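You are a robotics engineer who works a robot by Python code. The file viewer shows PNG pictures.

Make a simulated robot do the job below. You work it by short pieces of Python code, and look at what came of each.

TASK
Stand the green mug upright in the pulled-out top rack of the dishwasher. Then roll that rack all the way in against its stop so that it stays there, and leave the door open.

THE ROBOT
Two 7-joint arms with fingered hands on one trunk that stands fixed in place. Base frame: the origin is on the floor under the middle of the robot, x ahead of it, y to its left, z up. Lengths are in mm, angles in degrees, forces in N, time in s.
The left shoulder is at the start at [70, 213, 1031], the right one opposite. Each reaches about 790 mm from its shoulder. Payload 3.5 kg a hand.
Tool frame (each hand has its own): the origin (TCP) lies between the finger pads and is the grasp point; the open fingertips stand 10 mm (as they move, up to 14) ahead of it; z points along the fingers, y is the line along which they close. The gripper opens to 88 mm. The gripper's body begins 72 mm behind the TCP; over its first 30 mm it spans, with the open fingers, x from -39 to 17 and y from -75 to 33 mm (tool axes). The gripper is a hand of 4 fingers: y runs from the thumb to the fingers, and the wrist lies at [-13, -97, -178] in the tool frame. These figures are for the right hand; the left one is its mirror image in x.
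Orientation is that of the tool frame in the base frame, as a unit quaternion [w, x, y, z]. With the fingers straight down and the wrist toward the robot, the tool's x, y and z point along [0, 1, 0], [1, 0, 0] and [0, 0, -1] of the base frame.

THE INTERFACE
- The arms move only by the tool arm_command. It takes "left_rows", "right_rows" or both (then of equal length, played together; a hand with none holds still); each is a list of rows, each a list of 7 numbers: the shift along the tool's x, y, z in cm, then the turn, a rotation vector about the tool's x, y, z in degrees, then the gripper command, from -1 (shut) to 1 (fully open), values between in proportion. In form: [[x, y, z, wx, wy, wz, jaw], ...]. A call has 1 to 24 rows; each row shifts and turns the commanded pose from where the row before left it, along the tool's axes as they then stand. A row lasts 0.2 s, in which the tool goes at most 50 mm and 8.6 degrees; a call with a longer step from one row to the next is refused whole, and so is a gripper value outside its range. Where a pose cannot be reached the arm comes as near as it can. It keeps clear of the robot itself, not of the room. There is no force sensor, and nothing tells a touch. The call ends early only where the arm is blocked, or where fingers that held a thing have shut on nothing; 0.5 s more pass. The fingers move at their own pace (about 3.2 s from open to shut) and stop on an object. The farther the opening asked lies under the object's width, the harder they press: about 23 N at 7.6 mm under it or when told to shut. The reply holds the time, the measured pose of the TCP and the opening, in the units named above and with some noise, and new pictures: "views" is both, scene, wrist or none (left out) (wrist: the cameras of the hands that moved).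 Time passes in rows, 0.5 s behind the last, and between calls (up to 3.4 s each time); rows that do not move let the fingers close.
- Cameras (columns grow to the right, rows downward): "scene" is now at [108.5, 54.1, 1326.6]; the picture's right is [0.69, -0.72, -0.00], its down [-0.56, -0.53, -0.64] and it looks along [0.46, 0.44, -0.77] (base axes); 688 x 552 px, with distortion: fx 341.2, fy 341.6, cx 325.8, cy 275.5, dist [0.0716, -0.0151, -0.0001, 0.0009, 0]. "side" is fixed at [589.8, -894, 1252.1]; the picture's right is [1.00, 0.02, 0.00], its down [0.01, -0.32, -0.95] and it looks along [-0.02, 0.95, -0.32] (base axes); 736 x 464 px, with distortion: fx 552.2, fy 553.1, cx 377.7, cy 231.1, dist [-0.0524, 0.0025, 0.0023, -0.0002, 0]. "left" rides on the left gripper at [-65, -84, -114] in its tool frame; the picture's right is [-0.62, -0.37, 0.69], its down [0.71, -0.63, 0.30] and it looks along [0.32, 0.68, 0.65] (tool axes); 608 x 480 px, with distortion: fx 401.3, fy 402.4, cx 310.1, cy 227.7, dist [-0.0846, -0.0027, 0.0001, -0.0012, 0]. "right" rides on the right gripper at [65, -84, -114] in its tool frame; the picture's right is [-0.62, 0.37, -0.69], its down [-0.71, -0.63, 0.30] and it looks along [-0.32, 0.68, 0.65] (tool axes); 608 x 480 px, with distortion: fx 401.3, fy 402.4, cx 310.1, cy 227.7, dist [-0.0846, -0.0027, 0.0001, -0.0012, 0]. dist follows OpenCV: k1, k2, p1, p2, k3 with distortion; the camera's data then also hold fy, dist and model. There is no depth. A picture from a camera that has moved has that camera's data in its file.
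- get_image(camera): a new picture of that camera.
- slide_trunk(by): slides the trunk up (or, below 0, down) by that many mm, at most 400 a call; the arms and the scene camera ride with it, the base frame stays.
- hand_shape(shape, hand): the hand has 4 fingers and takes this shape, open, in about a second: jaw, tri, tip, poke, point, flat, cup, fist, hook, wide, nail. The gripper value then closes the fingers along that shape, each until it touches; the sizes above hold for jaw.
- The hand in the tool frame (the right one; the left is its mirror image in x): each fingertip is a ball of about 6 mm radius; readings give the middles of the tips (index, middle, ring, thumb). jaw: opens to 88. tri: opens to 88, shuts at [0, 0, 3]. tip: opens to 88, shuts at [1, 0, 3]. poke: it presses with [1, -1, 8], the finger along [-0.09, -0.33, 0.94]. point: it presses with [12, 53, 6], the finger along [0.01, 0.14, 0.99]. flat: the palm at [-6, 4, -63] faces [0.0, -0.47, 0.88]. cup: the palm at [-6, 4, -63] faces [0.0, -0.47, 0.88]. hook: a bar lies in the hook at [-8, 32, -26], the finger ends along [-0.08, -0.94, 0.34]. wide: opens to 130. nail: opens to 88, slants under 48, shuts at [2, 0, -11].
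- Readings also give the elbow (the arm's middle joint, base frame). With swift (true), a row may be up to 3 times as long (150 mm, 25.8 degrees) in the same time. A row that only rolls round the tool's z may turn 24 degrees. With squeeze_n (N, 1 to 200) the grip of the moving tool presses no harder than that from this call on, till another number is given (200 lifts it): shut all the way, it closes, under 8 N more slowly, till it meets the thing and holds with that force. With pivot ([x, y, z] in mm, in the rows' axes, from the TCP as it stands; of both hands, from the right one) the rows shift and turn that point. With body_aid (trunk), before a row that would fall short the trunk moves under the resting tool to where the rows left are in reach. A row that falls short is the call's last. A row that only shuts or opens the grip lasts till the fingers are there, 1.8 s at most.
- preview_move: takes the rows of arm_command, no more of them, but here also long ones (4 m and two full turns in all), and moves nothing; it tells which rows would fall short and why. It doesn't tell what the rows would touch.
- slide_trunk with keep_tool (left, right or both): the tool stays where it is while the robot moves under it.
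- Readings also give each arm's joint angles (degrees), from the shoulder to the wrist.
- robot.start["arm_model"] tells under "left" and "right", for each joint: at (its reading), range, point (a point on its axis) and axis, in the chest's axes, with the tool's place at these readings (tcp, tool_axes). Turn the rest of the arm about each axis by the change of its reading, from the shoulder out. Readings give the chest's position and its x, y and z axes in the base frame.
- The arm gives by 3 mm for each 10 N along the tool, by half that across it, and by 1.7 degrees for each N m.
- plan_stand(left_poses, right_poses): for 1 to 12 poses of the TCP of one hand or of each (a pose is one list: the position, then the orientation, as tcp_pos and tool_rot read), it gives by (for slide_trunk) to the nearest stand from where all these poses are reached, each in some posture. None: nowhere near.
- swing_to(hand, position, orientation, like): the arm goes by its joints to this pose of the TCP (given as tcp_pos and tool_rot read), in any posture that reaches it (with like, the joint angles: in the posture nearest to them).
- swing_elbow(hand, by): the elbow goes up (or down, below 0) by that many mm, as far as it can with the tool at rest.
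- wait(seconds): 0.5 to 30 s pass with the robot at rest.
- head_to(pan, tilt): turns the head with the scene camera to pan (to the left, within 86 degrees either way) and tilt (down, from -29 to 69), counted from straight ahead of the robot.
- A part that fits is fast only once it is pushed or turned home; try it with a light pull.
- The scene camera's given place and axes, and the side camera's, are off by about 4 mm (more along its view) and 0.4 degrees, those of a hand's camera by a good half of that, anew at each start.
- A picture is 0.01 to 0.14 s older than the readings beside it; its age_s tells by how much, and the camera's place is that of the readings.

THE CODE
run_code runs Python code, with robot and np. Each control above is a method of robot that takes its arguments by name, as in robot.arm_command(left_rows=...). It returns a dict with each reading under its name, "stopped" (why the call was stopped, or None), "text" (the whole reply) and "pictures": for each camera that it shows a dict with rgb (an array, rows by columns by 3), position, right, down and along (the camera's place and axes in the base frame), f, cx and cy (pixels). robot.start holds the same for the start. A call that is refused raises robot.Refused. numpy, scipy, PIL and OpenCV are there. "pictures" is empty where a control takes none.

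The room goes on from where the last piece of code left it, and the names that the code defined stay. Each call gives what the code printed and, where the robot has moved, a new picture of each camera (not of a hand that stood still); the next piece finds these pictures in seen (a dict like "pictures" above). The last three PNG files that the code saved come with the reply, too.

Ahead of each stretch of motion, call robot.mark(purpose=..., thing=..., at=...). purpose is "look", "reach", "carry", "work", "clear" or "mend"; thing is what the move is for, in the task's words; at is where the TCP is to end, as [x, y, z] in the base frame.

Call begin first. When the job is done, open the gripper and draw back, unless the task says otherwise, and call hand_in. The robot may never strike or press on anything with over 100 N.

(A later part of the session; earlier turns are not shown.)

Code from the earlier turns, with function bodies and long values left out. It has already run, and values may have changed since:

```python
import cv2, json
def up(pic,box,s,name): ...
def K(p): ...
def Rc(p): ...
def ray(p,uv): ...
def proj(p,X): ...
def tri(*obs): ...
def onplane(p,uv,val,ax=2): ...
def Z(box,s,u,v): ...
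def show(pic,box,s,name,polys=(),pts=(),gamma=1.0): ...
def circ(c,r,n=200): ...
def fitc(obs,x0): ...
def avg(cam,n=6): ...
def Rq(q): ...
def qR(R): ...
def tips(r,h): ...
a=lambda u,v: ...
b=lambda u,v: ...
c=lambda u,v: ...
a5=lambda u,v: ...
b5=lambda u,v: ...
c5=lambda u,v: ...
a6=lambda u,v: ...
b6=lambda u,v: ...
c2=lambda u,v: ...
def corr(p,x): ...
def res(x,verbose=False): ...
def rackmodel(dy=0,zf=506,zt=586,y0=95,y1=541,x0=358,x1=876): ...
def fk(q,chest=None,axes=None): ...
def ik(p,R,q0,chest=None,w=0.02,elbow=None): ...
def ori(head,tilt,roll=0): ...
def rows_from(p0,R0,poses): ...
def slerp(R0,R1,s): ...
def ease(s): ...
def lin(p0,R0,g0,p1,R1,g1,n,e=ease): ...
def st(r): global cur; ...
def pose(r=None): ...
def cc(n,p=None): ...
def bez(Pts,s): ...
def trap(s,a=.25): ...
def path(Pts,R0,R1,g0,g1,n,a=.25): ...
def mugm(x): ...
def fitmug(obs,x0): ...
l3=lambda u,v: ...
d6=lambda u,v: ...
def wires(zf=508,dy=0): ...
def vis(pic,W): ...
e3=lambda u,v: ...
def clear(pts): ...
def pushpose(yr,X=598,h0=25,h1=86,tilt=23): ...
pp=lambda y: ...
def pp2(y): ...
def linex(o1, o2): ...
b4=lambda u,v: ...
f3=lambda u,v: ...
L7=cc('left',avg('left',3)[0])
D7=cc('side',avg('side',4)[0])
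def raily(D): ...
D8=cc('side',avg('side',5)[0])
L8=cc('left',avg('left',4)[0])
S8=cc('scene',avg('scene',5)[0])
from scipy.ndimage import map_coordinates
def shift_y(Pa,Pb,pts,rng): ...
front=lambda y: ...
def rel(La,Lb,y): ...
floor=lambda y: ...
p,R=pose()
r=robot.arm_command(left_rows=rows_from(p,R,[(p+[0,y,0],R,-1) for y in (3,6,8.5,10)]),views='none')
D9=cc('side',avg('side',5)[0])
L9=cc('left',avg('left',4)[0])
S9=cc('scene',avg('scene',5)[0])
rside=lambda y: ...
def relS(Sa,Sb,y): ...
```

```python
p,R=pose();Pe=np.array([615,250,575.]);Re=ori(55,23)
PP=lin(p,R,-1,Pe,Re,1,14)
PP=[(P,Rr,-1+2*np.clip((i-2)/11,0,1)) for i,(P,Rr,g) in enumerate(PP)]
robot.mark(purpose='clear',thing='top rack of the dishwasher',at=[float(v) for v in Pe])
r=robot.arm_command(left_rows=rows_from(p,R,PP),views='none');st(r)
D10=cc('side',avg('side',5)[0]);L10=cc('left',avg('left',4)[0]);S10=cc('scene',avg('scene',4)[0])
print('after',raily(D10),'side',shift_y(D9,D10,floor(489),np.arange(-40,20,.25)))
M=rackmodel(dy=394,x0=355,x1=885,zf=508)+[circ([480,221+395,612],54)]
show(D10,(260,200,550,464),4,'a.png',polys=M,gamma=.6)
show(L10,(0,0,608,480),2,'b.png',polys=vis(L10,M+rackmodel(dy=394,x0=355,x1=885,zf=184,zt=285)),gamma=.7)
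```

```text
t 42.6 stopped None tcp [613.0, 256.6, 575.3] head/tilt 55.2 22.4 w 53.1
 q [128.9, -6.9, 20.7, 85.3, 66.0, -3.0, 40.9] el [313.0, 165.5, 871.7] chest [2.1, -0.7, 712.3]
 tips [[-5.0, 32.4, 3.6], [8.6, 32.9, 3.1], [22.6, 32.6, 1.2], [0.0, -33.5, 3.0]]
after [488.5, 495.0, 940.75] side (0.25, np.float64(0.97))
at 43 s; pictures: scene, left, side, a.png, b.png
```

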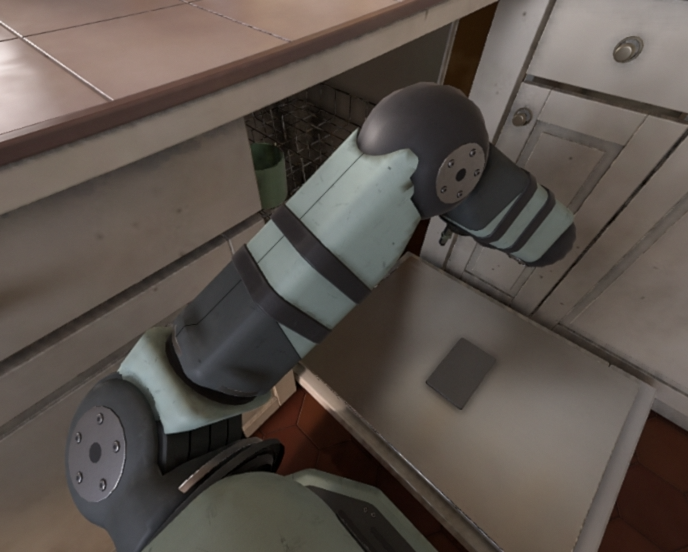

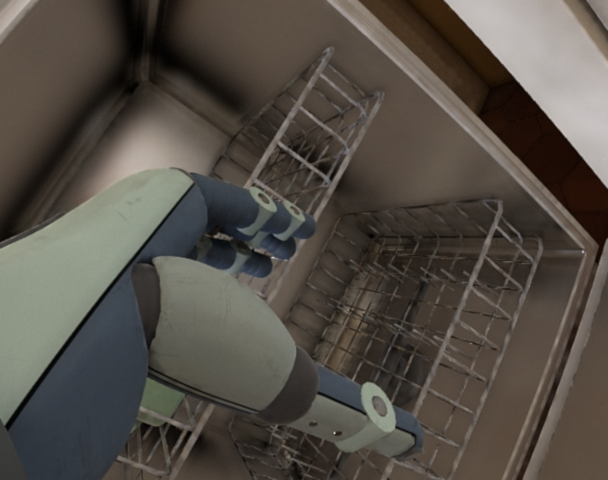

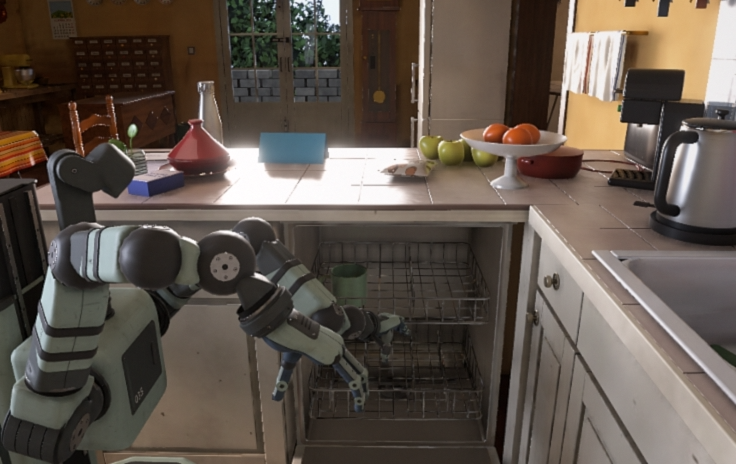

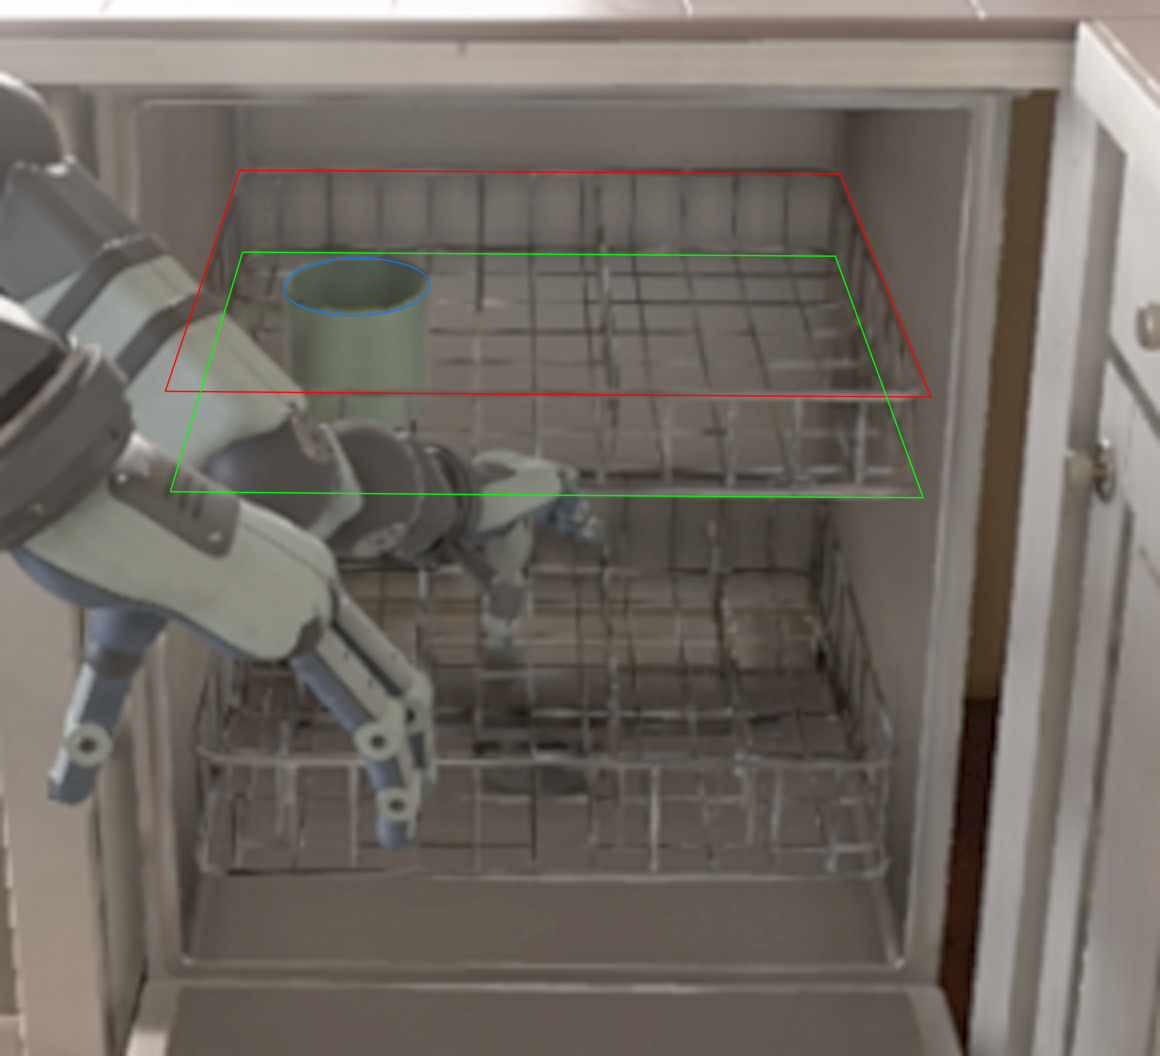

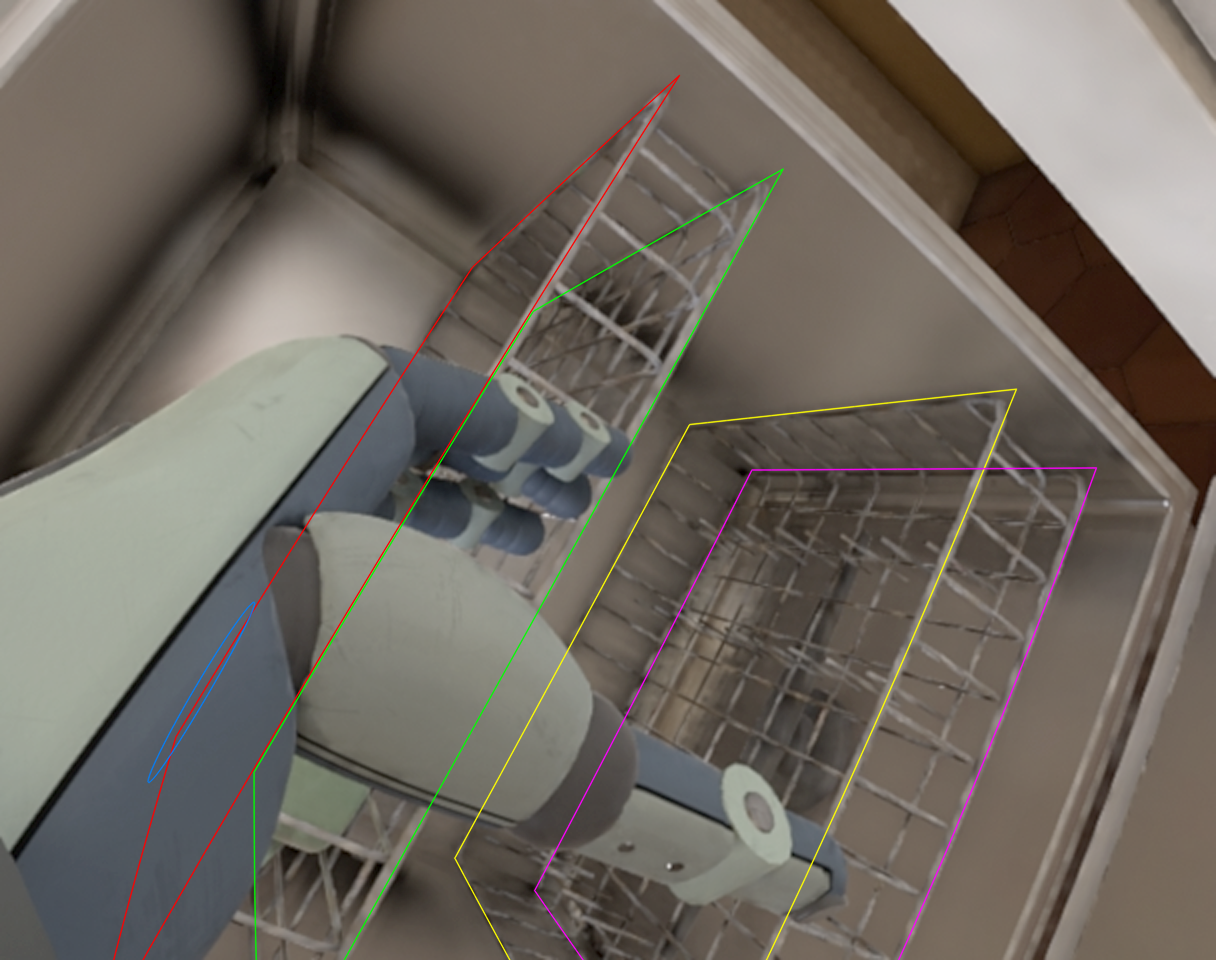

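Request:
hand_in()

```text
Handed in.
```

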